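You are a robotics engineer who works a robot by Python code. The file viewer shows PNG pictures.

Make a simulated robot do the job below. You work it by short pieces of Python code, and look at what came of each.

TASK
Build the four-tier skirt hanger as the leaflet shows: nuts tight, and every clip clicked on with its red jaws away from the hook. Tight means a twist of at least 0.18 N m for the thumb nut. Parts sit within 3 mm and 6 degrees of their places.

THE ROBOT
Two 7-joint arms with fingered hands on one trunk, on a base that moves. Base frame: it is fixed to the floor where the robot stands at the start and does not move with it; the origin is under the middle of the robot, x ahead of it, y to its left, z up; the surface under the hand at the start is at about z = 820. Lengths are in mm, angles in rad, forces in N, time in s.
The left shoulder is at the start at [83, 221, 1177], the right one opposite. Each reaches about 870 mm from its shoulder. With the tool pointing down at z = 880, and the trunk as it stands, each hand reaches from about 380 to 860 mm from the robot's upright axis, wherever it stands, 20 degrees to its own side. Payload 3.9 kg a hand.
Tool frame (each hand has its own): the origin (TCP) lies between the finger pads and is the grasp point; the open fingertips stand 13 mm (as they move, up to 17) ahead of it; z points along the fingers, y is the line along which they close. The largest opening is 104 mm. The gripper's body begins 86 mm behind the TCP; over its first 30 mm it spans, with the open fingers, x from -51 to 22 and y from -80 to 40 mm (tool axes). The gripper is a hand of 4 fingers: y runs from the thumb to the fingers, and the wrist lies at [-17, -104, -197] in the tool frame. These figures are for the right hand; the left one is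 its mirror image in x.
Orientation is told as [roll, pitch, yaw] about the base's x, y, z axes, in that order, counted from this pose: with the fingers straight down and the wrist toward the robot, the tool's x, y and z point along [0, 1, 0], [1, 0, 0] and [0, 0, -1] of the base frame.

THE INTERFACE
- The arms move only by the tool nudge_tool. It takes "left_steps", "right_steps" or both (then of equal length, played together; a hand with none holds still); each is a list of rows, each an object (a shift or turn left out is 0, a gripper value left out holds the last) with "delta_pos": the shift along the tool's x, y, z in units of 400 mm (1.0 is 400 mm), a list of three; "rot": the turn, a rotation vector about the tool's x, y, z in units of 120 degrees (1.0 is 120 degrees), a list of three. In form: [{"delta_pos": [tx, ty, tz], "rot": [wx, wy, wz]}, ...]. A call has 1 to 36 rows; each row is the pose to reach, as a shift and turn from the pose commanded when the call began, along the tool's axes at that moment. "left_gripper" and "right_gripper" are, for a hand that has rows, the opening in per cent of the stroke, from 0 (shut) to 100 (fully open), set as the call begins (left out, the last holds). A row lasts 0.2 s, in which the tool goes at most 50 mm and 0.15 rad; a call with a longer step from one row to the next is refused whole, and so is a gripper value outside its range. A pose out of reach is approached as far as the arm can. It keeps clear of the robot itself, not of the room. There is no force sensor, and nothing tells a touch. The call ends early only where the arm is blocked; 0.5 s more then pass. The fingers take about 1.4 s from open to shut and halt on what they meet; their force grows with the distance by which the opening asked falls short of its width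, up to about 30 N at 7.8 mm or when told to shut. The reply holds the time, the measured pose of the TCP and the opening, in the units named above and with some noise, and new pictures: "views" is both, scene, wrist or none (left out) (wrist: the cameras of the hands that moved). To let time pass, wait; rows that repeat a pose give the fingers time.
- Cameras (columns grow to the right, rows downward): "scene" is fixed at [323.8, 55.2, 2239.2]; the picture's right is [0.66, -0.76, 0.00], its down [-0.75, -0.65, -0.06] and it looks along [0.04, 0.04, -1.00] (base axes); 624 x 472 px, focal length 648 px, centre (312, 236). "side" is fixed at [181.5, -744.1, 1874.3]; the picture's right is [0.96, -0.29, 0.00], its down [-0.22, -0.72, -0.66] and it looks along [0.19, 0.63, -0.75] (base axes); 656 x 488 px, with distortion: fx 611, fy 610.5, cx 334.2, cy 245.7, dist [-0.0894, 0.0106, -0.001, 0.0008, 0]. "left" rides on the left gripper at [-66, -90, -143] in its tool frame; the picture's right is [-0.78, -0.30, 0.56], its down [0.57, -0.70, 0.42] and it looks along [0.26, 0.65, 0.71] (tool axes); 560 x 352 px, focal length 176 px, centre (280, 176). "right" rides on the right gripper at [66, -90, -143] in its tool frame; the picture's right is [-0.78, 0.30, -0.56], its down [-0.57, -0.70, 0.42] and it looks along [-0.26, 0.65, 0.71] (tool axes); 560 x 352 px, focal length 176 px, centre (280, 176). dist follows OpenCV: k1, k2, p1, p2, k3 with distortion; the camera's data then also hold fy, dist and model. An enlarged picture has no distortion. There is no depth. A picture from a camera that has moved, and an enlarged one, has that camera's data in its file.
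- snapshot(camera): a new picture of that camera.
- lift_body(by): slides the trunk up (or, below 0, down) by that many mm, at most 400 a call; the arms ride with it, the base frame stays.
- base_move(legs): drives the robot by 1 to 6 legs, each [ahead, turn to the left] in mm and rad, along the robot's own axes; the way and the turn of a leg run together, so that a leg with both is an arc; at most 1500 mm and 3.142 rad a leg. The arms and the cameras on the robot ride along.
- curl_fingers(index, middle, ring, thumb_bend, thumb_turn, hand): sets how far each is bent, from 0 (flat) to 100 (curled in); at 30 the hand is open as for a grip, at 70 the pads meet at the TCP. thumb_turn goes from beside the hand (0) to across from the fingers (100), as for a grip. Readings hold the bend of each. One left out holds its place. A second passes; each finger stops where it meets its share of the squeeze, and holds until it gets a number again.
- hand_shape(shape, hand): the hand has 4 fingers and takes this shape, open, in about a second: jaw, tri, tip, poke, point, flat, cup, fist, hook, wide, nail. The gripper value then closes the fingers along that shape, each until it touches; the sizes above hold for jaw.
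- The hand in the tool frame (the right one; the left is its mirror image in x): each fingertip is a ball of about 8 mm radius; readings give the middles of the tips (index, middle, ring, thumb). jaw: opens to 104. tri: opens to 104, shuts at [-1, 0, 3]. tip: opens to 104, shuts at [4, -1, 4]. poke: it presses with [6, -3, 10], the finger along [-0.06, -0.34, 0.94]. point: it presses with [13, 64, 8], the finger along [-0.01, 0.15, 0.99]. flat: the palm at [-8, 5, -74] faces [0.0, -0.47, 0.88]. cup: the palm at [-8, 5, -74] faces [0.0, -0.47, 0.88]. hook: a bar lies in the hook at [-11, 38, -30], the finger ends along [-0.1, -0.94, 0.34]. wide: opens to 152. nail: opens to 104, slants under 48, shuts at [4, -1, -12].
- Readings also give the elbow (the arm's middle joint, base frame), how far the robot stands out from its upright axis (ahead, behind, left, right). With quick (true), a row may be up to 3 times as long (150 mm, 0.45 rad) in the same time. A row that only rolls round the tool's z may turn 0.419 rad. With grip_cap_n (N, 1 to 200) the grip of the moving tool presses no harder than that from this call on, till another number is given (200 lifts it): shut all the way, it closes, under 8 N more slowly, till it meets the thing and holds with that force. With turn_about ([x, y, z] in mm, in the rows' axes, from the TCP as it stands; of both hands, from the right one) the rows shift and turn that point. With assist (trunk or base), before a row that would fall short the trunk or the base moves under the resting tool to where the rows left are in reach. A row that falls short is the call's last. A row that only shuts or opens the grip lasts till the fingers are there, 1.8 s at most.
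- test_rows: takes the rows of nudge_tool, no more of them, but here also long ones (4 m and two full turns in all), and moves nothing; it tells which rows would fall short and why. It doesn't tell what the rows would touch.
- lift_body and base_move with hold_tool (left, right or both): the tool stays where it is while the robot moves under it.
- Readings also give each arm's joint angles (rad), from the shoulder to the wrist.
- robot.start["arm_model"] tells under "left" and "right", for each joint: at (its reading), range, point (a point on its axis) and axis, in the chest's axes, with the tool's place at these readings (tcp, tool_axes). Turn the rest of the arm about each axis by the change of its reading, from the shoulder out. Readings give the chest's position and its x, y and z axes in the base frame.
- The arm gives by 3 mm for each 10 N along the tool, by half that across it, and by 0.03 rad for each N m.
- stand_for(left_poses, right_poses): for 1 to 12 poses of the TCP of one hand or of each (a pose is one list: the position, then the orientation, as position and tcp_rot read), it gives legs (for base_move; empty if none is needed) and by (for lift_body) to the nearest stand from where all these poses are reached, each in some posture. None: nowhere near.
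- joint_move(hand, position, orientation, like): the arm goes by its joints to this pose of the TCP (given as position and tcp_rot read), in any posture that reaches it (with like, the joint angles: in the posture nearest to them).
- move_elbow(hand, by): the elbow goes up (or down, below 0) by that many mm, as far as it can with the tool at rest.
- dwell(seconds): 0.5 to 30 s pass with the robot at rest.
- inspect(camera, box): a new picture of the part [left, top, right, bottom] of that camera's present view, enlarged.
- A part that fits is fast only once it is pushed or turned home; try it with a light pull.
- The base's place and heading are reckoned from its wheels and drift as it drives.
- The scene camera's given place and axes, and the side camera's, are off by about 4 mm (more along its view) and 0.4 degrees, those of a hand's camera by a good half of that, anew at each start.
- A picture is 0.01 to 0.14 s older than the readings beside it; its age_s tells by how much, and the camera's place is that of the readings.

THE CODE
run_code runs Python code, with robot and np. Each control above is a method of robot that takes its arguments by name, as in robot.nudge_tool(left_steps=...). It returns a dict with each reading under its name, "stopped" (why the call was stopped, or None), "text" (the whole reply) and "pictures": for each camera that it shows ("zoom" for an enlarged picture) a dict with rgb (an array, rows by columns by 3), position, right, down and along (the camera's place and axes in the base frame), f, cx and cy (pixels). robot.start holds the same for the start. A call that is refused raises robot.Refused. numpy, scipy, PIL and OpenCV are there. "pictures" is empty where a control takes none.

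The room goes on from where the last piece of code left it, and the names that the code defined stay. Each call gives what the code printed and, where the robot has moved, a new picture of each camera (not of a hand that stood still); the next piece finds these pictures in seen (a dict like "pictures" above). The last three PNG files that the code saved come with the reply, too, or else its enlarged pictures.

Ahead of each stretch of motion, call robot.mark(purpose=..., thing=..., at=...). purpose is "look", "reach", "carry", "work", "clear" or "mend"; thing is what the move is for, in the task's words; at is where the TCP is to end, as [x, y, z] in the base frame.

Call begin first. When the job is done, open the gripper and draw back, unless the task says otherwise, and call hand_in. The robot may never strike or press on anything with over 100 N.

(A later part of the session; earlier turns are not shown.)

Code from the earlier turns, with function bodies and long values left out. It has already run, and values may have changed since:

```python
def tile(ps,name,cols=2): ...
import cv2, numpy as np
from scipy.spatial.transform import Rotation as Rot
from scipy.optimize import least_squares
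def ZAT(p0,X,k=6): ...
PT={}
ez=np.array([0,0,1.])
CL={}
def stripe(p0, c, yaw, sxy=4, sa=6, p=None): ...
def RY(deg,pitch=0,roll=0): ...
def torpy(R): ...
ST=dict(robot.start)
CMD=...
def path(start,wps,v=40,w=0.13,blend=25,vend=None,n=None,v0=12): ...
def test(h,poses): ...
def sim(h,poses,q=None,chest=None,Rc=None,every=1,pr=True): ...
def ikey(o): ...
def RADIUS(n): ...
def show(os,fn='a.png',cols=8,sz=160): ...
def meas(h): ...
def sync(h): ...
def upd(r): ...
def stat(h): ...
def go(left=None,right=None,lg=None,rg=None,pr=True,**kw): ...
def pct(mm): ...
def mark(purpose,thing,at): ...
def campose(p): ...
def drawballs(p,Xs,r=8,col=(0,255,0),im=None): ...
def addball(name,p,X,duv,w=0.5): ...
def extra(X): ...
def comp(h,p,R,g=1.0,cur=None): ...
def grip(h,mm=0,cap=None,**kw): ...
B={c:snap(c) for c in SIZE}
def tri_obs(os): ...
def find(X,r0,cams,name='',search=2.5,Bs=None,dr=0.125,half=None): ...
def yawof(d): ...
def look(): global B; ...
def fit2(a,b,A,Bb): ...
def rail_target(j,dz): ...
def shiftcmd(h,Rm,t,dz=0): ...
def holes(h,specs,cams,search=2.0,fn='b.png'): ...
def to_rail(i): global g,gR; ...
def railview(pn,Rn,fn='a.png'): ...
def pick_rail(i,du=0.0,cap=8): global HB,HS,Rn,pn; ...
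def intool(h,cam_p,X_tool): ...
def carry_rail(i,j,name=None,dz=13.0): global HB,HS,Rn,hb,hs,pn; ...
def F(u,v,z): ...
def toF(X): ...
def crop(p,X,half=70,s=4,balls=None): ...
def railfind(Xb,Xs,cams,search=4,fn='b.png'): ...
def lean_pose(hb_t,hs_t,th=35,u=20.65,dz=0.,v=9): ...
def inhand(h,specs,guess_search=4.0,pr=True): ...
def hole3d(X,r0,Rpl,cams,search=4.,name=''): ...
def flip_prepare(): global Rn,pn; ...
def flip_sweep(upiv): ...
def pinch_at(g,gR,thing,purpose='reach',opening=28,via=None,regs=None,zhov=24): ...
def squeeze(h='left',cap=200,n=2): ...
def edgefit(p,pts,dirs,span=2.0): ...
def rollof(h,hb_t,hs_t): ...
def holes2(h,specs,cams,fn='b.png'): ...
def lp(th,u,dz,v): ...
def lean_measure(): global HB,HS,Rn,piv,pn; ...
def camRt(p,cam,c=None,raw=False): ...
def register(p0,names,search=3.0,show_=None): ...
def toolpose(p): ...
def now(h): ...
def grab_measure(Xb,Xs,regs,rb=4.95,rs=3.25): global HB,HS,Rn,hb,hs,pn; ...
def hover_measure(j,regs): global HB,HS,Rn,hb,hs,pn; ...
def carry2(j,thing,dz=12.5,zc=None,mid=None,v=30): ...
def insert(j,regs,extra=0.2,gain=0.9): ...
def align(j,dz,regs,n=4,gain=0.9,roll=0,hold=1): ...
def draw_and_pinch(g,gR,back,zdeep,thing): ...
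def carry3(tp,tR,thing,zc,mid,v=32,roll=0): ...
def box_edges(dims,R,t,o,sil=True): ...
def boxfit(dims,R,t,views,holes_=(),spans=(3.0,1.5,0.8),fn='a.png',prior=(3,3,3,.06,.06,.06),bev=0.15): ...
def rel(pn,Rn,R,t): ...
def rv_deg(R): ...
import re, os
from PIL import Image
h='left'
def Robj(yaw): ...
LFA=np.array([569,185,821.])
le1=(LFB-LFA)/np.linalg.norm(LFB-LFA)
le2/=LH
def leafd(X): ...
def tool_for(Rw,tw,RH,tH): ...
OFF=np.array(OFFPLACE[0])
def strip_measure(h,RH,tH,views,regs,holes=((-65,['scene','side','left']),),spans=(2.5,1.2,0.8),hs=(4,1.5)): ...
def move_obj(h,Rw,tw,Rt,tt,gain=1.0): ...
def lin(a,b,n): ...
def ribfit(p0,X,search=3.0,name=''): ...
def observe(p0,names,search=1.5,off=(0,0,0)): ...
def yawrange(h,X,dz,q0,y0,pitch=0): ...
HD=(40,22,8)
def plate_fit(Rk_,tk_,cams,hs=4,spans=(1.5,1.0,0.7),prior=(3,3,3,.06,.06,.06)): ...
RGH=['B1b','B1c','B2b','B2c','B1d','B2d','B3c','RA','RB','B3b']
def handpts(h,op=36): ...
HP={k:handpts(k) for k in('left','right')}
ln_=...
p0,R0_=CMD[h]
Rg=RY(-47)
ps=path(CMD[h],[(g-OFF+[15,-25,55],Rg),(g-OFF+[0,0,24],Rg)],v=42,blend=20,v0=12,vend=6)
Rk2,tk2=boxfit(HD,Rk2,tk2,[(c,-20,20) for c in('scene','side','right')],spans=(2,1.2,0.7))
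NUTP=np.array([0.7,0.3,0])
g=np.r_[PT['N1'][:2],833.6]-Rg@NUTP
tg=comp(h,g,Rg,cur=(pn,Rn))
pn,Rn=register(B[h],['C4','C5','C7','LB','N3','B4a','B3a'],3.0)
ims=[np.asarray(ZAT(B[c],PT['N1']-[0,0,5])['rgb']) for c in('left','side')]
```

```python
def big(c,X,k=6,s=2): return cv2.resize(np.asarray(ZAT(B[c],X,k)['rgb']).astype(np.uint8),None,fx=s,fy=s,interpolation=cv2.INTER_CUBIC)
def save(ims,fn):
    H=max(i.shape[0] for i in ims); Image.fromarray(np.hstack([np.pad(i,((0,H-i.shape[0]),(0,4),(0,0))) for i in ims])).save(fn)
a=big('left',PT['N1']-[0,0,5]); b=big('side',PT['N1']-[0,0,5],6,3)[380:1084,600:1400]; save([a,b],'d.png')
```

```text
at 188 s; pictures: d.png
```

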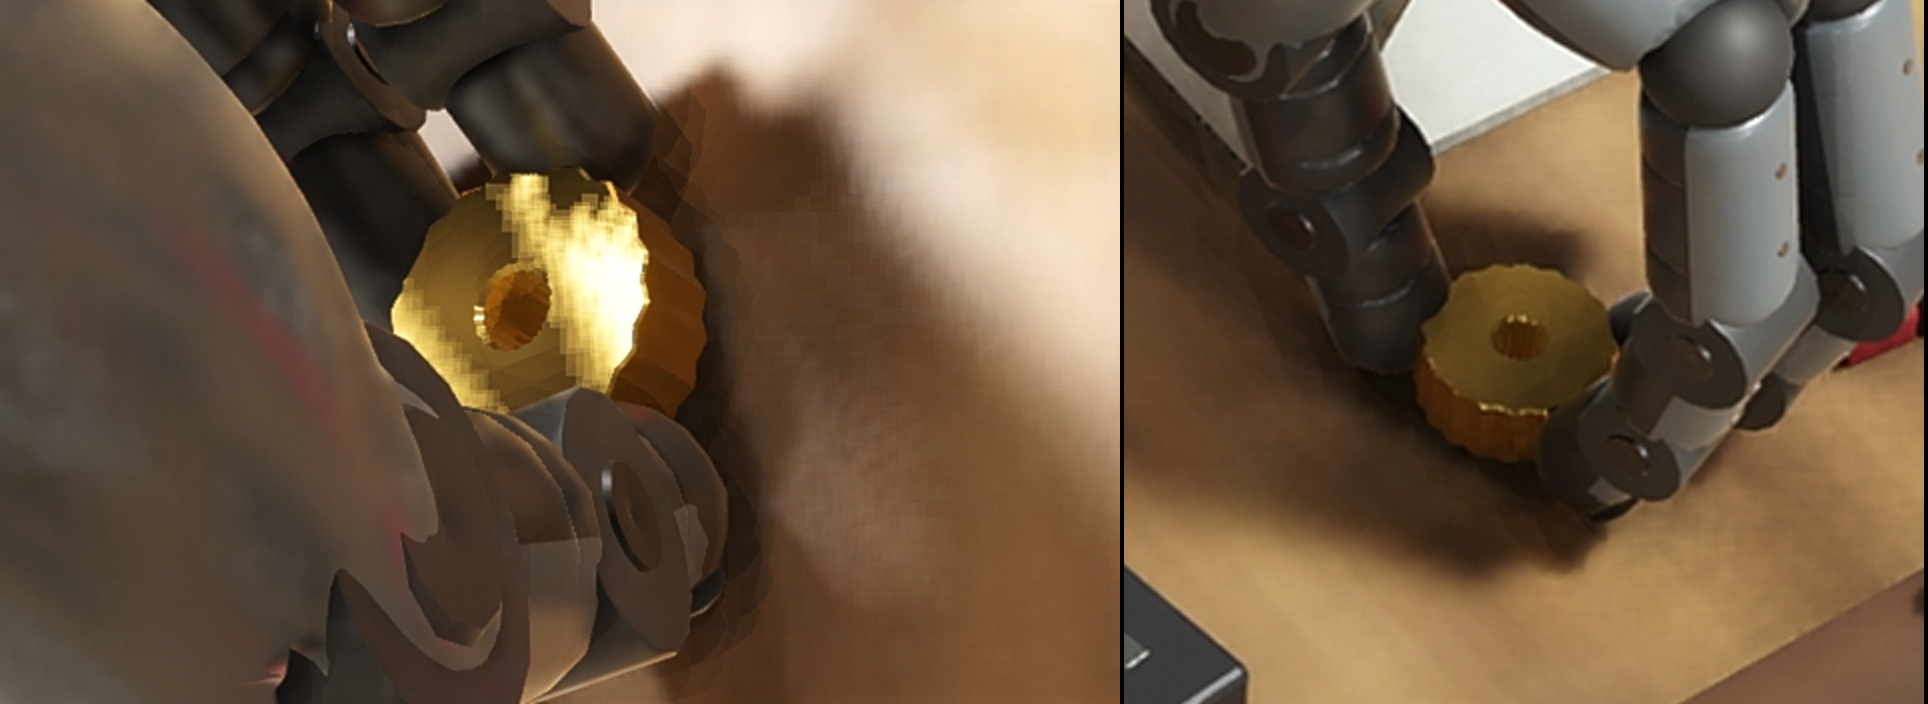

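```python
code=r'''
def edgefit(segfun,R,t,cams,spans=(1.5,1.0,0.7),fn='a.png',prior=(3,3,3,.06,.06,.06),holes_=(),Xc=(0,0,0),crop=None,pr=True,hide=None,thr=0.03):
    pics=[]; Ri,ti=R.copy(),t.copy()
    for c in cams:
        p=ZAT(B[c],t+R@np.array(Xc,float))
        if p is not None: pics.append((p,cv2.GaussianBlur(np.sqrt(np.asarray(p['rgb']).astype(np.float32)),(0,0),0.8),camRt(p,p['cam'])))
    def pj(p,Rc_,o,W):
        q=(W-o)@Rc_; return np.stack([p['cx']+p['f']*q[...,0]/q[...,2],p['cy']+p['f']*q[...,1]/q[...,2]],-1)
    for span in spans:
        M=[]
        for ip,(p,im,(Rc_,o)) in enumerate(pics):
            for X,w in segfun(R.T@(o-t)):
                W=t+X@R.T; uv=pj(p,Rc_,o,W); m=len(X)//2
                if uv.min()<4 or uv[:,0].max()>im.shape[1]-4 or uv[:,1].max()>im.shape[0]-4: continue
                if hide is not None and hide(o,W[m]): continue
                d=np.gradient(uv,axis=0); d/=np.linalg.norm(d,axis=1)[:,None]+1e-9; nr=np.c_[-d[:,1],d[:,0]]; mm=((W[m]-o)@Rc_[:,2])/p['f']
                s=np.arange(-span/mm,span/mm+.01,.2); q=(uv[:,None,:]+s[None,:,None]*nr[:,None,:]-.5).astype(np.float32)
                v=cv2.remap(im,q[...,0],q[...,1],1).mean(0); gm=np.linalg.norm(cv2.GaussianBlur(np.gradient(v,axis=0),(1,0),0,sigmaY=max(1,0.15/mm/.2)),axis=1)*np.exp(-.5*(s*mm/span)**2); i=gm.argmax()
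                if 0<i<len(s)-1 and gm[i]>thr*min(1,mm/.15): M.append((ip,X[m],uv[m]+s[i]*nr[m],nr[m],mm,w))
        if not M: break
        I=np.array([m[0] for m in M]); XX=np.array([m[1] for m in M]); UV=np.array([m[2] for m in M]); NR=np.array([m[3] for m in M]); WW=np.array([m[4]*m[5] for m in M])
        def f(x):
            Rn_=R@Rot.from_rotvec(x[3:]).as_matrix(); tn=t+x[:3]; W=tn+XX@Rn_.T; r=np.zeros(len(M))
            for ip,(p,im,(Rc_,o)) in enumerate(pics):
                k=I==ip; r[k]=((pj(p,Rc_,o,W[k])-UV[k])*NR[k]).sum(1)
            r=list(r*WW/.25)
            for X,ob in holes_:
                Rc_,o=camRt(ob['pose'],ob['cam']); q=(tn+Rn_@X-o)@Rc_; r+=list((q[:2]/q[2]-ob['n'])*q[2]/.12)
            return np.r_[r,(tn-ti)/np.array(prior[:3]),Rot.from_matrix(Ri.T@Rn_).as_rotvec()/np.array(prior[3:])]
        s=least_squares(f,np.zeros(6),x_scale=[1,1,1,.01,.01,.01],loss='cauchy',f_scale=1.5,max_nfev=25)
        R,t=R@Rot.from_rotvec(s.x[3:]).as_matrix(),t+s.x[:3]
    r=f(np.zeros(6))[:len(M)]; ims=[]
    for ip,(p,_,(Rc_,o)) in enumerate(pics):
        c=pj(p,Rc_,o,t+R@np.array(Xc,float)); mm=((t-o)@Rc_[:,2])/p['f']; half=(crop or 22)/mm; sc=200/half
        A=np.array([[sc,0,200-sc*(c[0]-.5)],[0,sc,200-sc*(c[1]-.5)]]); im=cv2.warpAffine(np.asarray(p['rgb']).astype(np.uint8),A,(400,400),flags=cv2.INTER_CUBIC)
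        for X,w in segfun(R.T@(o-t)):
            uv=(pj(p,Rc_,o,t+X@R.T)-c)*sc+200; cv2.polylines(im,[np.round(uv*16).astype(np.int32)],False,(0,255,0),1,cv2.LINE_AA,4)
        for m,rr in zip(M,r):
            if m[0]==ip: cv2.circle(im,tuple(int(a) for a in np.round(((m[2]-c)*sc+200)*16)),32,(255,0,0) if abs(rr)>2 else (0,0,255),-1,cv2.LINE_AA,4)
        cv2.putText(im,p['cam'],(2,12),0,0.45,(255,255,0),1,cv2.LINE_AA); ims.append(im)
    EF.update(ims=ims,n=[int(((I==k)&(abs(r)<2)).sum()) for k in range(len(pics))],rms=.25*np.sqrt(np.mean(r[abs(r)<2]**2)),N=len(M))
    if fn: save(ims,fn)
    if pr: print(' edgefit: %d edges, inliers %s, rms %.2f'%(len(M),EF['n'],EF['rms']))
    return R,t
EF={}
def arc(r,z,a0,a1,n=7):
    a=np.radians(np.linspace(a0,a1,n)); return np.c_[r*np.cos(a),r*np.sin(a),np.full(n,float(z))]
NR_,NK_,NH_=12.7,10.0,3.55
def nutsegs(o):
    out=[(arc(NH_,0,a,a+30),1.0) for a in range(0,360,30)]+[(arc(NR_,0,a,a+20,11),0.8) for a in range(0,360,20)]
    az=np.degrees(np.arctan2(o[1],o[0]))
    out+=[(arc(NR_,NK_,az+a,az+a+20,11),0.6) for a in range(-70,70,20)]
    return out
def hidden_by(h,pn,Rn):
    """True where a line of sight is cut by a rough capsule model of the fingers"""
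    ft=np.array(ST[h+'_fingertips']); s=1 if h=='left' else -1; caps=[]
    for k in(0,1):
        a=ft[k]; b=a+[0,15,-10]; c=np.array([a[0],max(b[1]+8,42),-35]); caps+=[(a,b,7.5),(b,c,10),(c,np.array([a[0],38,-90]),10)]
    a=ft[3]; b=a+[0,-17,-12]; caps+=[(a,b,8.5),(b,np.array([0,-52,-45.]),12),(np.array([0,-52,-45.]),np.array([s*5,-45,-95.]),17),(np.array([s*0,-40,-105.]),np.array([s*0,20,-100.]),22),(np.array([s*30,-40,-105.]),np.array([s*30,25,-95.]),22)]
    C=np.vstack([np.c_[np.linspace(a,b,6),np.full(6,r)] for a,b,r in caps]); Cw=pn+C[:,:3]@Rn.T
    def hide(o,X):
        d=o-X; L=np.linalg.norm(d); d=d/L; s_=(Cw-X)@d; dist=np.linalg.norm(Cw-X-s_[:,None]*d,axis=1); return bool(((s_>0)&(s_<L)&(dist<C[:,3])).any())
    return hide
def nutfit(R,t,cams,hs=3,prior=(3,3,3,.06,.06,.001),spans=(1.2,0.9,0.7),hide=None,fn='a.png',pr=True,hcams=None):
    os_=[o for o in hole3d(t,NH_,R,hcams or cams,hs,'h') if not(hide and hide(camRt(o['pose'],o['cam'])[1],t))] if hs else []
    if len(os_)>1: X,e=tri_obs(os_)
    elif len(os_)==1: X=os_[0]['Y']
    else: X=t
    if np.linalg.norm(X-t)>hs+2: X=t
    return edgefit(nutsegs,R,np.array(X,float),cams,spans=spans,prior=prior,Xc=(0,0,4),hide=hide,fn=fn,pr=pr)
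'''
open('lib20.py','w').write(code); exec(code)
RD=np.diag([1.,-1,-1])
Rn_t,tn_t=nutfit(RD,PT['N1'].copy(),['left','side'],hide=hidden_by(h,pn,Rn),fn=None); ims=list(EF['ims'])
print(tn_t,np.degrees(Rn_t[:2,2])); RH,tH=rel(pn,Rn,Rn_t,tn_t); print(tH,np.degrees(RH[:2,2]))
R_,t_=nutfit(RD,PT['N3'].copy(),['scene','side','left'],fn=None); print(t_,PT['N3'],np.degrees(R_[:2,2])); save(ims+EF['ims'][:2],'a.png')
```

```text
edgefit: 65 edges, inliers [31, 34], rms 0.20
[584.05 146.69 834.  ] [-0.86  2.81]
[ 0.39  1.56 -0.46] [ 1.09 -2.67]
 edgefit: 74 edges, inliers [36, 37], rms 0.17
[356.37  30.85 833.75] [356.28  30.68 834.24] [0.42 0.06]
at 188 s; pictures: a.png
```

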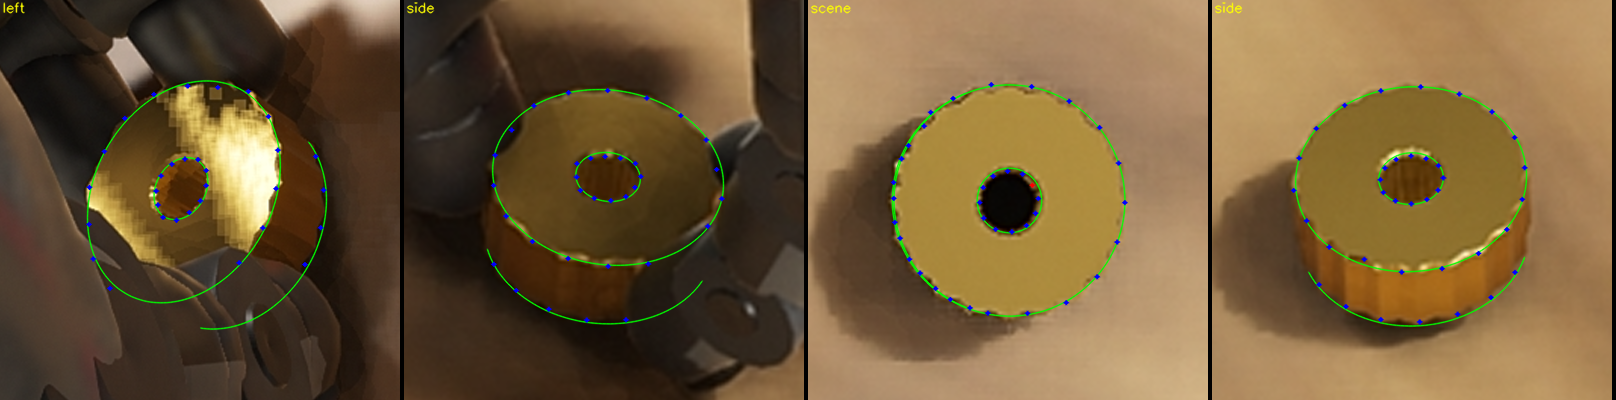

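```python
def about(X,yaw,tH_,Rt=None):
    """tool pose with the tool point tH_ at X"""
    R=RY(yaw) if Rt is None else Rot.from_euler('z',yaw,degrees=True).as_matrix()@Rt
    return np.asarray(X,float)-R@tH_,R
Xh=np.r_[PT['H'][:2],852.3+13+3]
p0,R0_=CMD[h]
for y0 in(45,60):
    hp=about(Xh-OFF,y0,tH)
    ps=path(CMD[h],[(p0+[0,0,45],R0_),(np.array([640,60,895.]),RY(-30)),(hp[0]+[-10,5,18],RY(y0-6)),hp],v=36,w=0.14,blend=18,v0=8,vend=5)
    ps2=[about(Xh-OFF-[0,0,12],y,tH) for y in np.arange(y0,-80,-8)]
    print(y0,len(ps),'leaf %.0f'%min(leafd(p+HP['left']@R.T).min() for p,R in ps),test(h,ps[::2]+ps2)['text'][:600],len(ps[::2]))
    print(sim(h,ps+ps2,every=8))
```

```text
45 16 leaf 10 every row is in reach
left fingertips at the last pose, as now bent (base frame): [[749.0, -45.0, 851.0], [767.0, -39.0, 851.0], [780.0, -12.0, 916.0], [748.0, -10.0, 853.0]] 8
7 [677.  29. 892.] -5 [ 0.79  0.75 -1.11  1.75  0.49 -1.07  1.03] elbow [ 312.  285. 1110.] 
15 [754. -30. 868.] 45 [ 1.02  0.12 -1.13  0.95  0.34 -1.45  1.71] elbow [ 384.  107. 1106.] 
23 [753. -29. 856.] -11 [ 0.96  0.45 -1.2   1.27  0.6  -0.87  0.87] elbow [ 368.  202. 1111.] 
31 [754. -27. 856.] -75 [ 1.21  0.22 -1.05  0.55  1.79 -1.04 -1.16] elbow [ 412.  123. 1164.] 
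(array([ 1.21,  0.22, -1.05,  0.55,  1.79, -1.04, -1.16]), (0.51, 2, 16))
60 18 leaf 10 every row is in reach
left fingertips at the last pose, as now bent (base frame): [[749.0, -45.0, 851.0], [767.0, -40.0, 851.0], [780.0, -13.0, 916.0], [748.0, -10.0, 853.0]] 9
7 [670.  35. 892.] -5 [ 0.77  0.78 -1.11  1.79  0.49 -1.06  1.02] elbow [ 306.  292. 1112.] 
15 [745. -25. 883.] 54 [ 1.03  0.1  -1.09  0.95  0.34 -1.58  1.82] elbow [ 386.  100. 1109.] 
23 [753. -29. 856.] 20 [ 0.96  0.3  -1.18  1.16  0.37 -1.2   1.41] elbow [ 374.  160. 1099.] 
31 [753. -28. 856.] -44 [ 1.09  0.5  -1.27  1.16  1.3  -0.68 -0.06] elbow [ 386.  208. 1148.] 
35 [754. -27. 856.] -76 [ 1.23  0.19 -1.05  0.47  1.81 -1.06 -1.21] elbow [ 414.  112. 1168.] 
(array([ 1.23,  0.19, -1.05,  0.47,  1.81, -1.06, -1.21]), (0.36, 2, 18))
at 188 s; pictures: scene, side
```

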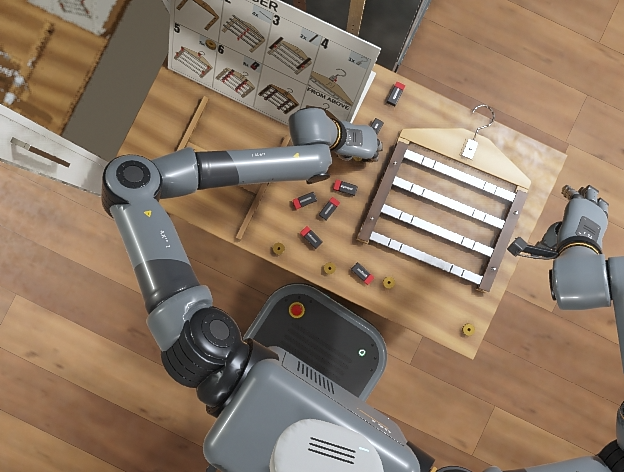

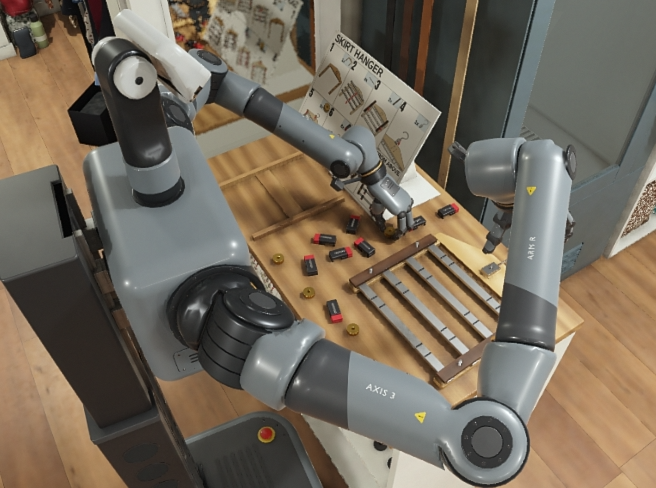

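```python
y0=2
hp=about(Xh-OFF,y0,tH)
ps=path(CMD[h],[(p0+[0,0,45],R0_),(np.array([640,60,895.]),RY(-32)),(hp[0]+[-10,5,18],RY(y0-3)),hp],v=34,w=0.12,blend=18,v0=7,vend=4)
mark('carry','thumb nut',hp[0])
go(left=ps+[ps[-1]]); print(ST['left_fingertips'])
look(); RGH2=['B1c','B1d','B2c','B2d','RA','B1b','C1']
pn,Rn=register(B[h],RGH2,3.0,'c.png'); print(pn,np.degrees(torpy(Rn)))
Rw,tw=nutfit(Rn@RH,pn+Rn@tH,['left','side','right'],hide=hidden_by(h,pn,Rn),hcams=['left','side'])
RH,tH=rel(pn,Rn,Rw,tw); print(tw,'bottom',tw+13*Rw[:,2]-PT['H'],np.degrees(Rw[:2,2]),tH,np.degrees(RH[:2,2]))
```

```text
t=191.3 left [749.1 -29.1 867.2] rpy [-0.06  0.23  1.89] | meas-cmd [-4.16 -0.16 -0.94] mrad [-1.14  3.96 -1.9 ] | open 15.9
[[-7.7, 16.5, 4.1], [11.5, 16.2, 2.3], [29.6, -3.9, -65.4], [1.2, -16.4, 2.5]]
 reg [-0.36  0.26 -0.69] [-1.27  1.5   1.49] res [0.35 0.26 0.15 0.18 0.21 0.21 0.05]
[750.58 -29.79 867.36] [-0.05  0.13  1.83]
 edgefit: 80 edges, inliers [29, 33, 17], rms 0.21
[752.42 -29.13 867.72] bottom [-1.89  0.19  2.51] [-4.45  0.53] [ 0.6   1.86 -0.37] [ 0.72 -4.3 ]
at 191 s; pictures: scene, left, side, c.png, a.png
```

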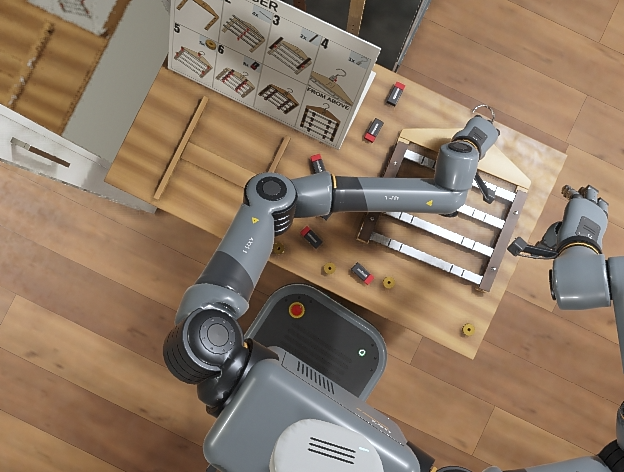

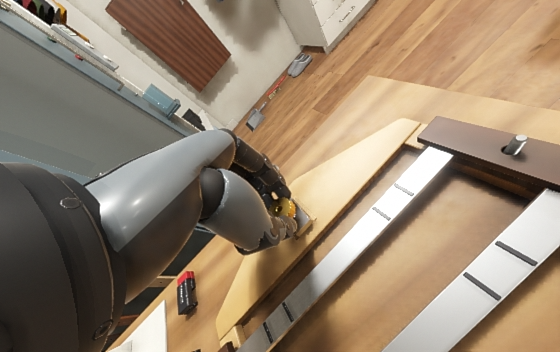

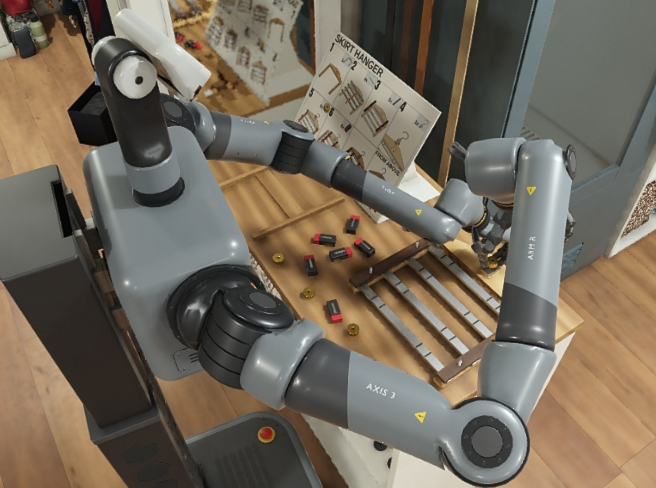

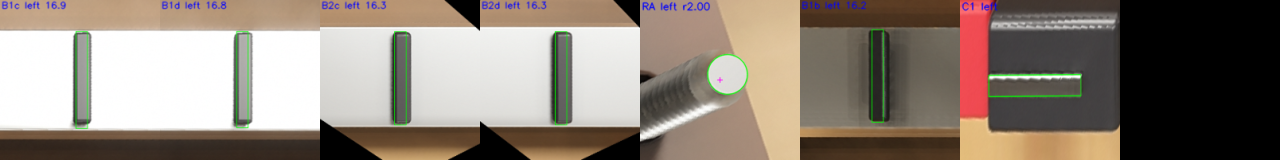

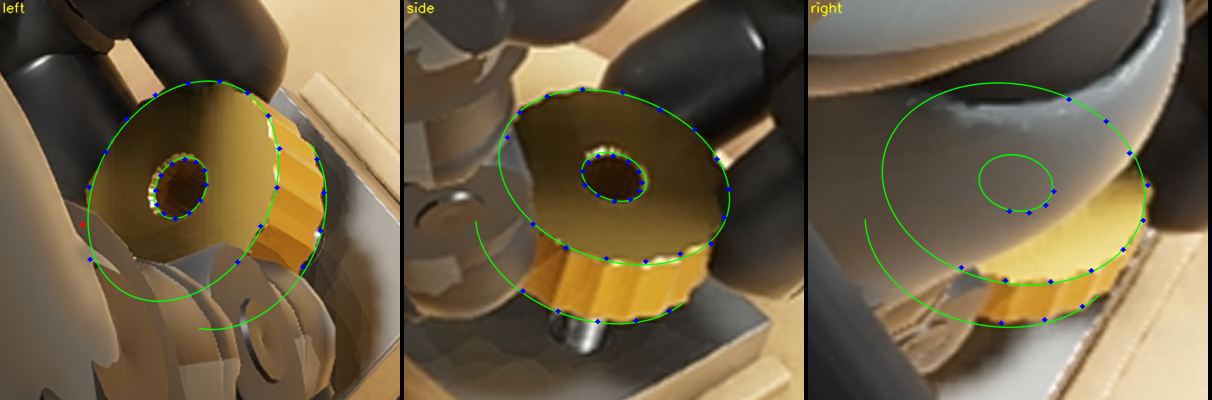

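```python
def upright(Rw):
    z=Rw[:,2]; ax=np.cross(z,-ez); s=np.linalg.norm(ax); return Rot.from_rotvec(ax/s*np.arcsin(s)).as_matrix()@Rw if s>1e-9 else Rw
def nut_measure(h,S,regs,cams=None,hs=2,fn='a.png',prior=(3,3,3,.06,.06,.001),guess=None):
    global Rw,tw,RH,tH,pn,Rn
    look(); pn,Rn=register(B[h],regs,3.0); cams=cams or [h,'side']
    R_,t_=guess or (Rn@RH,pn+Rn@tH)
    Rw,tw=nutfit(R_,t_,cams,hs=hs,hide=hidden_by(h,pn,Rn),fn=fn,prior=prior)
    RH,tH=rel(pn,Rn,Rw,tw); print(' nut top',tw,'bottom-stud',tw+13*Rw[:,2]-PT[S],'tilt',np.degrees(Rw[:2,2]),'| in hand',tH,np.degrees(RH[:2,2]),'| tcp-cmd',pn-CMD[h][0])
nut_measure(h,'H',RGH2,fn=None)
tgt=move_obj(h,Rw,tw,upright(Rw),PT['H']+[0,0,13+1.0],gain=0.9)
go(left=lin(CMD[h],tgt,3)+[tgt])
nut_measure(h,'H',RGH2)
```

```text
reg [-0.35  0.26 -0.72] [-1.28  1.5   1.43] res [0.3  0.27 0.15 0.18 0.2  0.2  0.05]
 edgefit: 64 edges, inliers [30, 33], rms 0.21
 nut top [752.36 -29.05 867.7 ] bottom-stud [-1.85  0.23  2.47] tilt [-4.04  0.38] | in hand [ 0.69  1.8  -0.36] [ 0.56 -3.9 ] | tcp-cmd [-2.68 -0.86 -0.81]
t=192.4 left [751.1 -28.1 865.1] rpy [-0.34 -3.5   1.72] | meas-cmd [-2.97  0.97 -1.8 ] mrad [ 2.08  2.39 -5.03] | open 15.9
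 reg [ 0.28 -0.7   0.2 ] [-0.29  1.15 -0.04] res [0.31 0.32 0.14 0.18 0.19 0.3  0.02]
 edgefit: 65 edges, inliers [30, 34], rms 0.23
 nut top [753.76 -28.65 866.62] bottom-stud [0.39 0.61 1.36] tilt [-0.32  0.27] | in hand [ 0.65  1.72 -0.46] [ 0.65 -3.87] | tcp-cmd [-1.97 -0.28 -0.85]
at 192 s; pictures: scene, left, side, a.png
```

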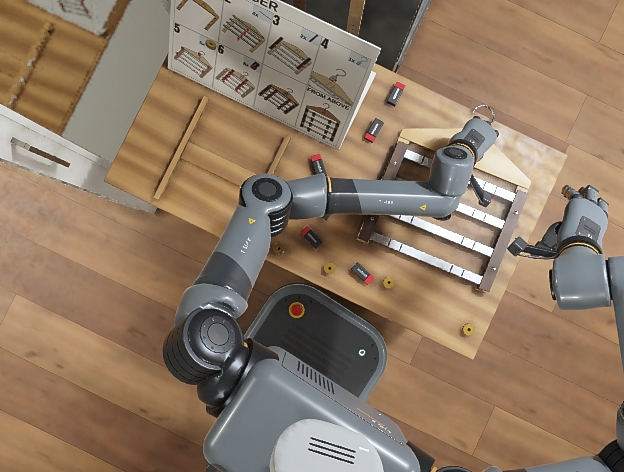

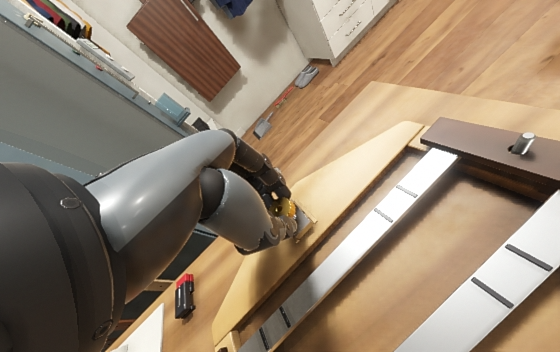

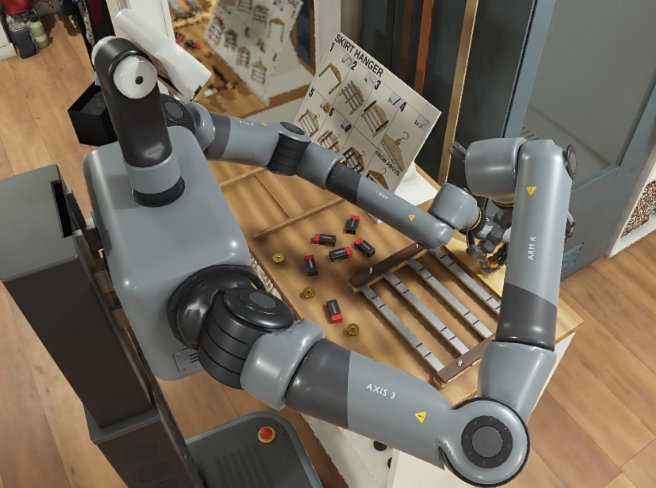

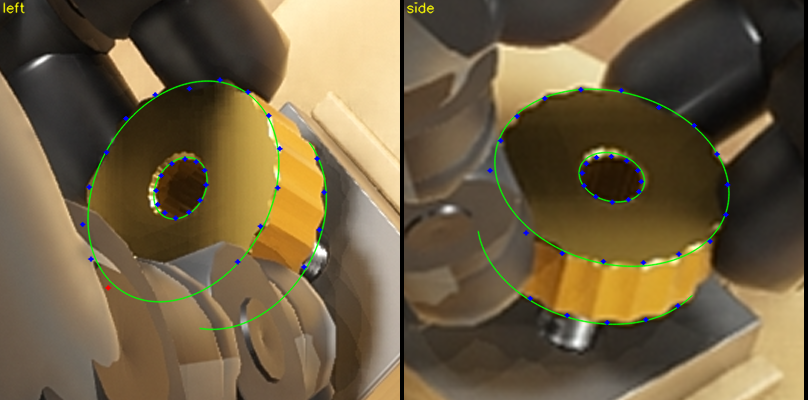

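```python
p,R=CMD[h]; d=-(tw+13*Rw[:,2]-PT['H']); d[2]=0
go(left=[(p+0.7*d-[0,0,z],R) for z in(1.2,2.8,4.4)]); print(ST['left_fingertips'])
nut_measure(h,'H',RGH2)
```

```text
t=193.3 left [752.5 -27.1 861.5] rpy [-0.34 -3.5   1.72] | meas-cmd [-1.3  2.4 -1. ] mrad [ 2.08  2.39 -5.03] | open 15.6
[[-7.7, 16.5, 4.1], [10.7, 14.2, 2.6], [29.6, -3.9, -65.4], [-1.2, -17.2, 1.6]]
 reg [ 1.86 -0.64  0.9 ] [-0.62  0.07  0.36] res [0.26 0.24 0.2  0.18 0.24 0.04]
 edgefit: 64 edges, inliers [30, 34], rms 0.21
 nut top [753.59 -29.04 862.49] bottom-stud [ 0.23  0.23 -2.77] tilt [-0.28  0.31] | in hand [-0.38  1.14 -0.71] [ 0.67 -3.78] | tcp-cmd [-1.31  0.8  -0.8 ]
at 193 s; pictures: scene, left, side, a.png
```

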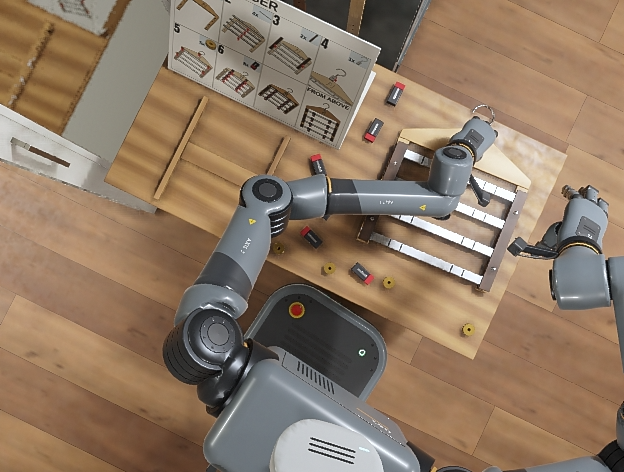

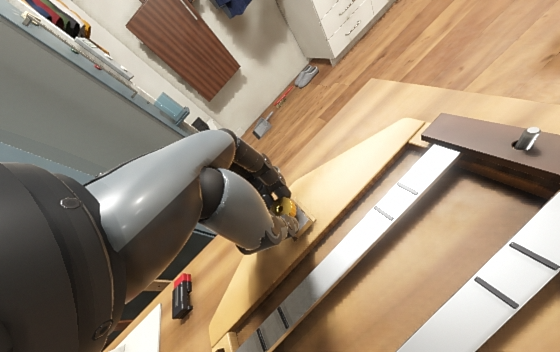

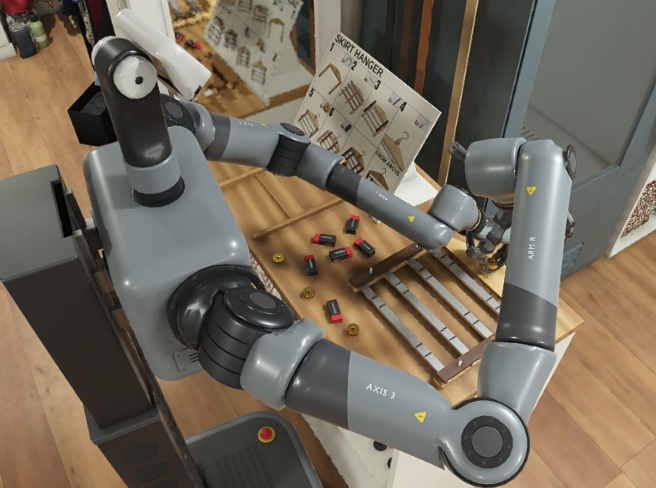

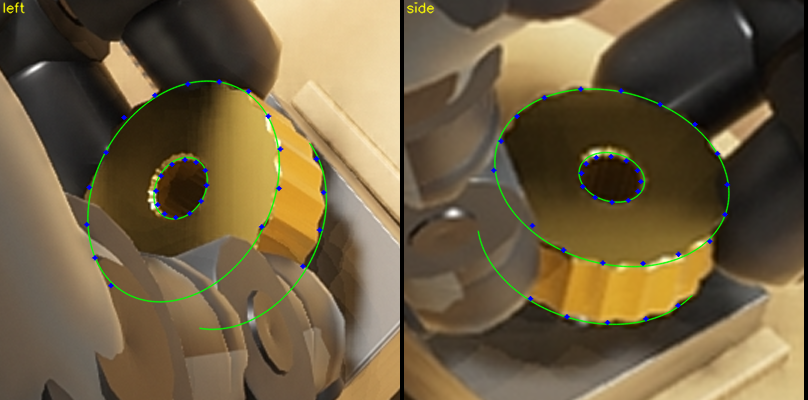

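```python
def Rz(d): return Rot.from_euler('z',d,degrees=True).as_matrix()
def turnposes(start,Xc,deg,dz=0,step=8.0,ease=True):
    p,R=start; n=int(np.ceil(abs(deg)/step-1e-6)); s=np.arange(1,n+1)/n
    return [(Xc+Rz(deg*a)@(p-Xc)+[0,0,dz*a],Rz(deg*a)@R) for a in s]
p,R=CMD[h]; Xc=p+R@np.array([0.3,1.5,0])
mark('work','thumb nut',Xc)
z0=tw[2]
go(left=turnposes(CMD[h],Xc,-72,-1.2)); print(ST['left_fingertips'])
nut_measure(h,'H',RGH,cams=['left','side','scene'])
```

```text
t=195.8 left [752.4 -28.2 859.5] rpy [ -0.4   -3.67 -70.07] | meas-cmd [-2.09 -0.36 -1.8 ] mrad [-0.24 -1.32 -1.45] | open 15.5
[[-7.8, 15.7, 4.3], [10.5, 16.0, 3.2], [29.6, -3.9, -65.4], [0.0, -16.8, 2.8]]
 reg [ 0.25 -2.41 -0.54] [-0.06 -0.06 -0.11] res [0.01 0.17 0.01 0.11]
 edgefit: 93 edges, inliers [29, 34, 29], rms 0.19
 nut top [754.04 -29.13 861.47] bottom-stud [ 0.59 -0.16 -3.78] tilt [-0.63 -1.01] | in hand [ 0.36  0.6  -1.6 ] [-0.55 -2.94] | tcp-cmd [-0.97 -0.94 -1.47]
at 196 s; pictures: scene, left, side, a.png
```

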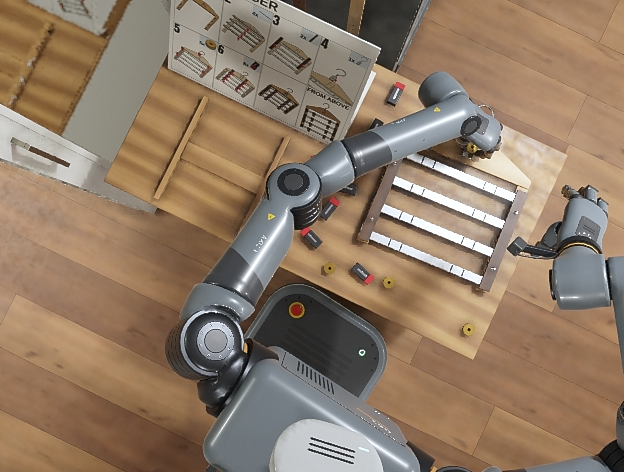

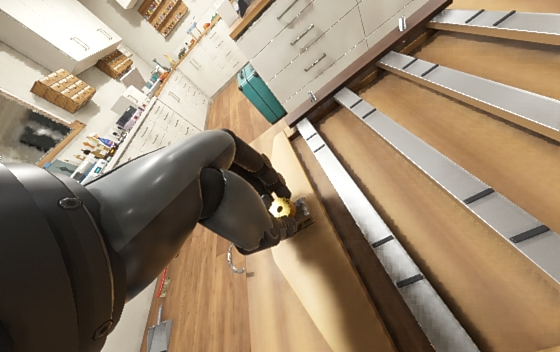

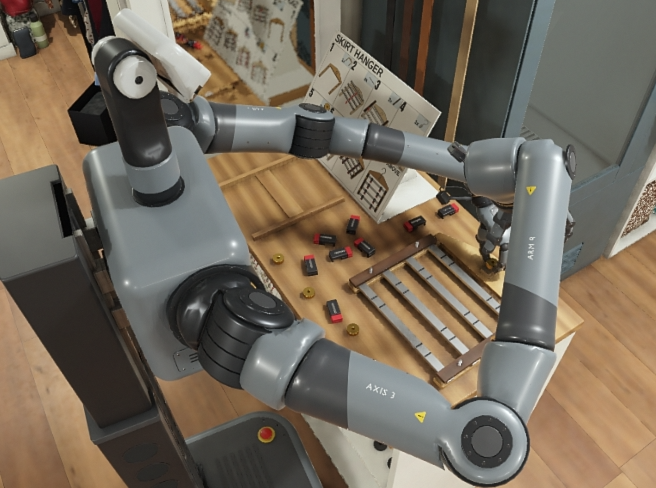

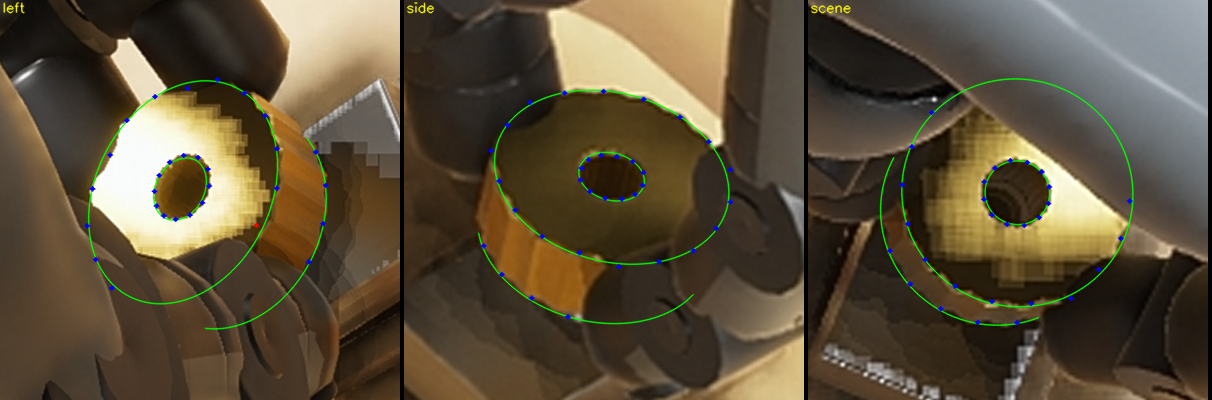

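```python
offH=np.array([-1.6,-0.6,-1.0])
NT=np.array([0.5,0.8,0])
Pc=np.r_[PT['H'][:2],861.5-1.0]-offH   # commanded place of the nut's axis at the tool's z=0
go(left=[CMD[h]]*2,lg=pct(34))
look(); pn,Rn=register(B[h],RGH,3.0)
Rf,tf=nutfit(upright(Rw),tw,['left','side','scene'],hs=1.5,hide=hidden_by(h,pn,Rn),fn=None); print('free nut',tf,np.degrees(Rf[:2,2]),'tcp-cmd',pn-CMD[h][0]); ims=list(EF['ims'])
y1=np.degrees(torpy(CMD[h][1])[2])
def rollposes(P_,ya,yb,step): 
    n=int(np.ceil(abs(yb-ya)/step-1e-6)); return [(np.array(P_,float),RY(y)) for y in np.linspace(ya,yb,n+1)[1:]]
Pt=Pc-RY(0)@NT*0.7
go(left=[(Pt,RY(y1+6))],pr=False)
try: go(left=rollposes(Pt,y1+6,58,16))
except robot.Refused as e: print('refused',e)
look(); pn,Rn=now(h); print(pn,ST['left_fingertips'])
Rf2,tf2=nutfit(Rf,tf,['left'],hs=1.5,hide=hidden_by(h,pn,Rn),fn=None,prior=(3,3,.3,.01,.01,.001)); print('free nut',tf2,'in hand',rel(pn,Rn,Rf2,tf2)[1]); save(ims+EF['ims'],'a.png')
```

```text
t=197.1 left [752.7 -28.5 859.3] rpy [ -0.4   -3.55 -70.07] | meas-cmd [-1.79 -0.66 -2.  ] mrad [ 1.64 -0.64 -1.46] | open 35.5
 reg [ 0.21 -2.43 -0.37] [ 0.26  0.19 -0.79] res [0.01 0.27 0.04 0.12]
 edgefit: 105 edges, inliers [36, 37, 31], rms 0.18
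free nut [753.35 -29.35 858.13] [-2.5  -0.47] tcp-cmd [-0.69 -1.2  -1.46]
t=199.8 left [753.2 -29.1 860.8] rpy [ 0.06  0.17 58.04] | meas-cmd [-1.14 -0.15 -0.7 ] mrad [-2.02  2.44  0.71] | open 35.5
[752.73 -28.76 861.1 ] [[-9.0, 24.9, 4.6], [11.7, 25.1, 3.4], [29.8, -6.6, -54.0], [-0.1, -26.0, 2.8]]
 edgefit: 35 edges, inliers [35], rms 0.19
free nut [751.74 -27.55 858.04] in hand [1.47 0.5  3.05]
at 200 s; pictures: scene, left, side, a.png
```

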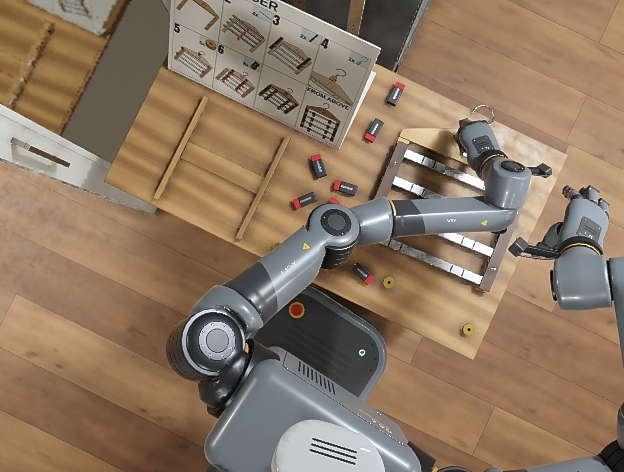

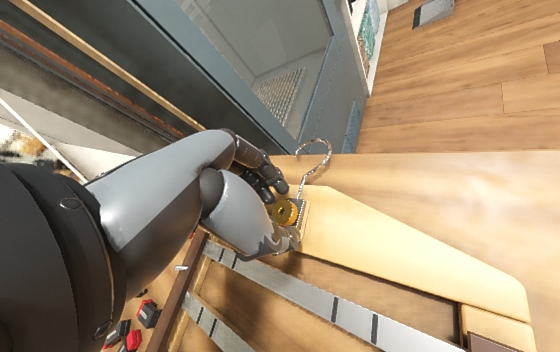

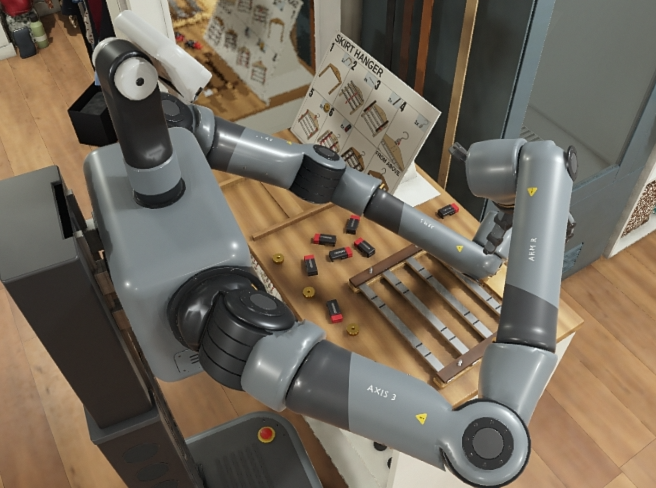

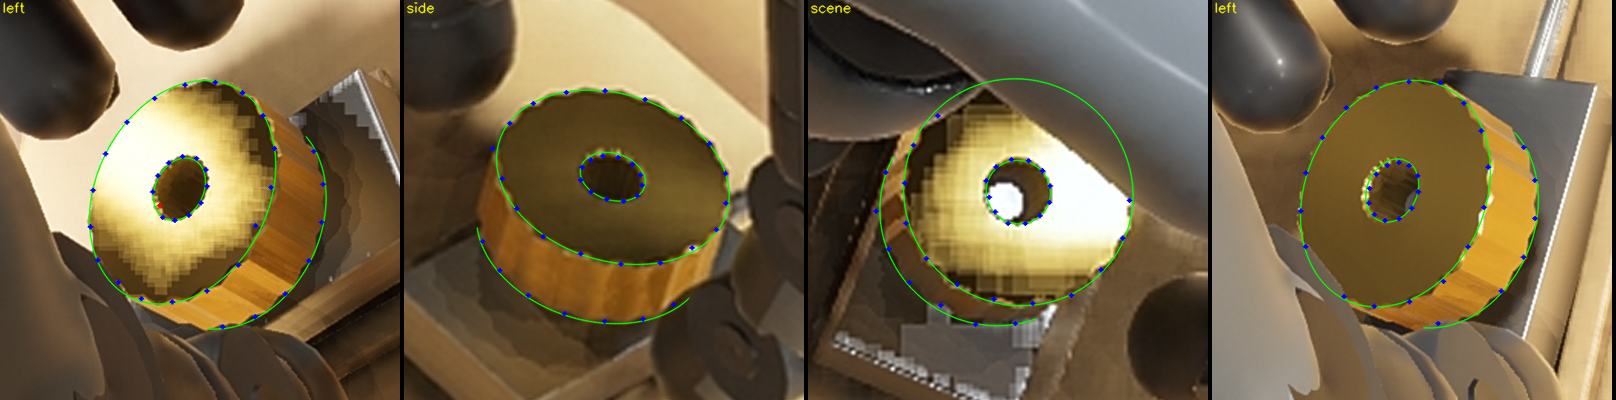

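```python
NG=np.array([0.6,1.0,-0.4])     # where the nut's top centre should sit in the tool frame when gripped
tin=rel(pn,Rn,Rf2,tf2)[1]
p,R=CMD[h]; d=R@(tin-NG); tg=(p+d*[0.7,0.7,1],R)
go(left=lin(CMD[h],tg,2),pr=False)
go(left=[CMD[h]]*2,lg=0,grip_cap_n=15); print(ST['left_fingertips'])
p,R=CMD[h]; Xc=p+R@np.array([NG[0],NG[1],0])
go(left=turnposes(CMD[h],Xc,-128,-1.5,8.5)); print(ST['left_fingertips'])
nut_measure(h,'H',RGH,cams=['left','side','scene'],guess=(upright(Rf),tf-[0,0,0.7]),fn=None); ims=list(EF['ims'])
go(left=[CMD[h]]*1,lg=pct(34))
look(); pn,Rn=register(B[h],RGH,3.0)
Rf,tf=nutfit(upright(Rw),tw,['left','side','scene'],hs=1.5,hide=hidden_by(h,pn,Rn),fn=None); print('free nut',tf,np.degrees(Rf[:2,2]),'tcp-cmd',pn-CMD[h][0]); save(ims[:2]+EF['ims'],'a.png')
def framecheck(names=('LB','RB','B4a','B4d','B4b','B4c')):
    os_=observe(B['scene'],list(names),3.0); print(' frame:',[(o['name'],np.round(toF(o['Y'])-toF(PT[o['name']]),1)[:2].tolist()) for o in os_])
framecheck()
```

```text
t=202.0 left [751.8 -28.  856.6] rpy [ 0.06 -0.06 57.93] | meas-cmd [-1.84  0.92 -1.45] mrad [ 1.38  0.32 -1.29] | open 19.6
[[-8.5, 17.1, 3.5], [10.8, 14.8, 3.5], [30.2, -7.1, -58.4], [-0.2, -19.1, 2.8]]
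t=205.9 left [751.  -26.  855.2] rpy [ -0.17   0.   -70.3 ] | meas-cmd [-1.75  1.02 -1.35] mrad [-1.02  2.82 -5.27] | open 18.0
[[-7.8, 18.3, 3.4], [11.0, 14.8, 4.5], [29.6, -5.4, -63.7], [0.9, -16.7, 1.3]]
 reg [ 1.53 -1.25 -0.86] [ 0.09  2.39 -1.67] res [0.04 0.31 0.05 1.83]
 edgefit: 94 edges, inliers [20, 34, 29], rms 0.23
 nut top [751.76 -29.14 857.79] bottom-stud [-2.13  0.09 -7.45] tilt [-2.57  0.15] | in hand [-2.33  0.06 -1.75] [-2.31 -1.1 ] | tcp-cmd [ 1.18 -1.28 -0.51]
t=207.3 left [751.4 -26.3 855.5] rpy [ -0.11   0.11 -70.02] | meas-cmd [-1.35  0.72 -1.05] mrad [ 1.2   2.56 -0.27] | open 34.8
 reg [ 2.25 -1.4  -1.2 ] [ 0.21 -0.32 -1.05] res [0.05 0.28 0.11 0.17]
 edgefit: 104 edges, inliers [28, 35, 31], rms 0.23
free nut [751.69 -29.18 857.95] [-3.66  0.3 ] tcp-cmd [ 0.26 -0.86 -1.38]
 frame: [('LB', [-2.0, 0.4]), ('RB', [-1.4, 0.4]), ('B4a', [-1.9, 0.2]), ('B4d', [-1.4, 0.2]), ('B4b', [-1.7, 0.2]), ('B4c', [-1.4, 0.2])]
at 207 s; pictures: scene, left, side
```

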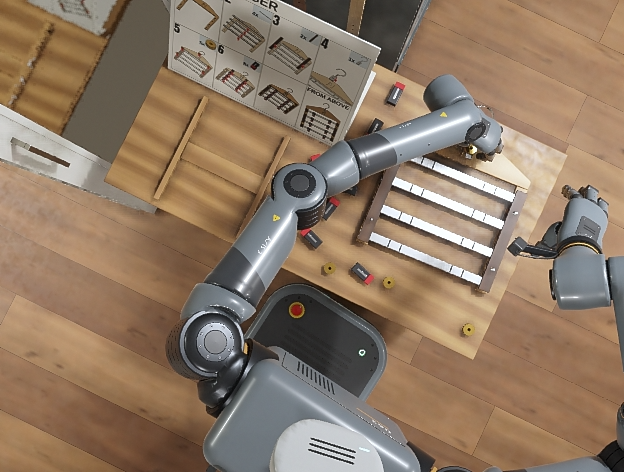

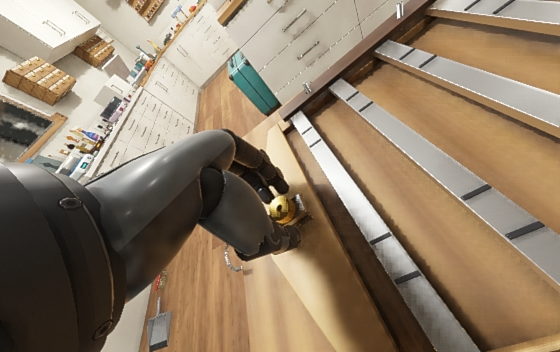

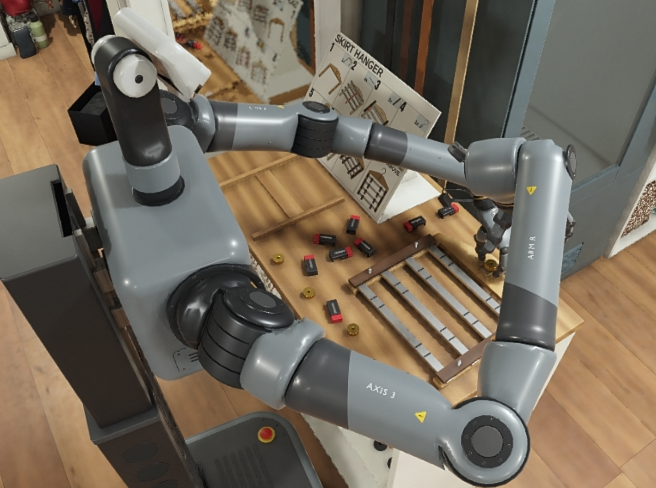

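```python
save(ims[:2]+EF['ims'],'e.png')
X=tf-[0,0,10]
save([big('left',X),big('side',X,6,3)[380:1084,600:1400]],'f.png')
print(os.getcwd())
```

```text
/workdir/runs/start0
at 207 s; pictures: f.png
```

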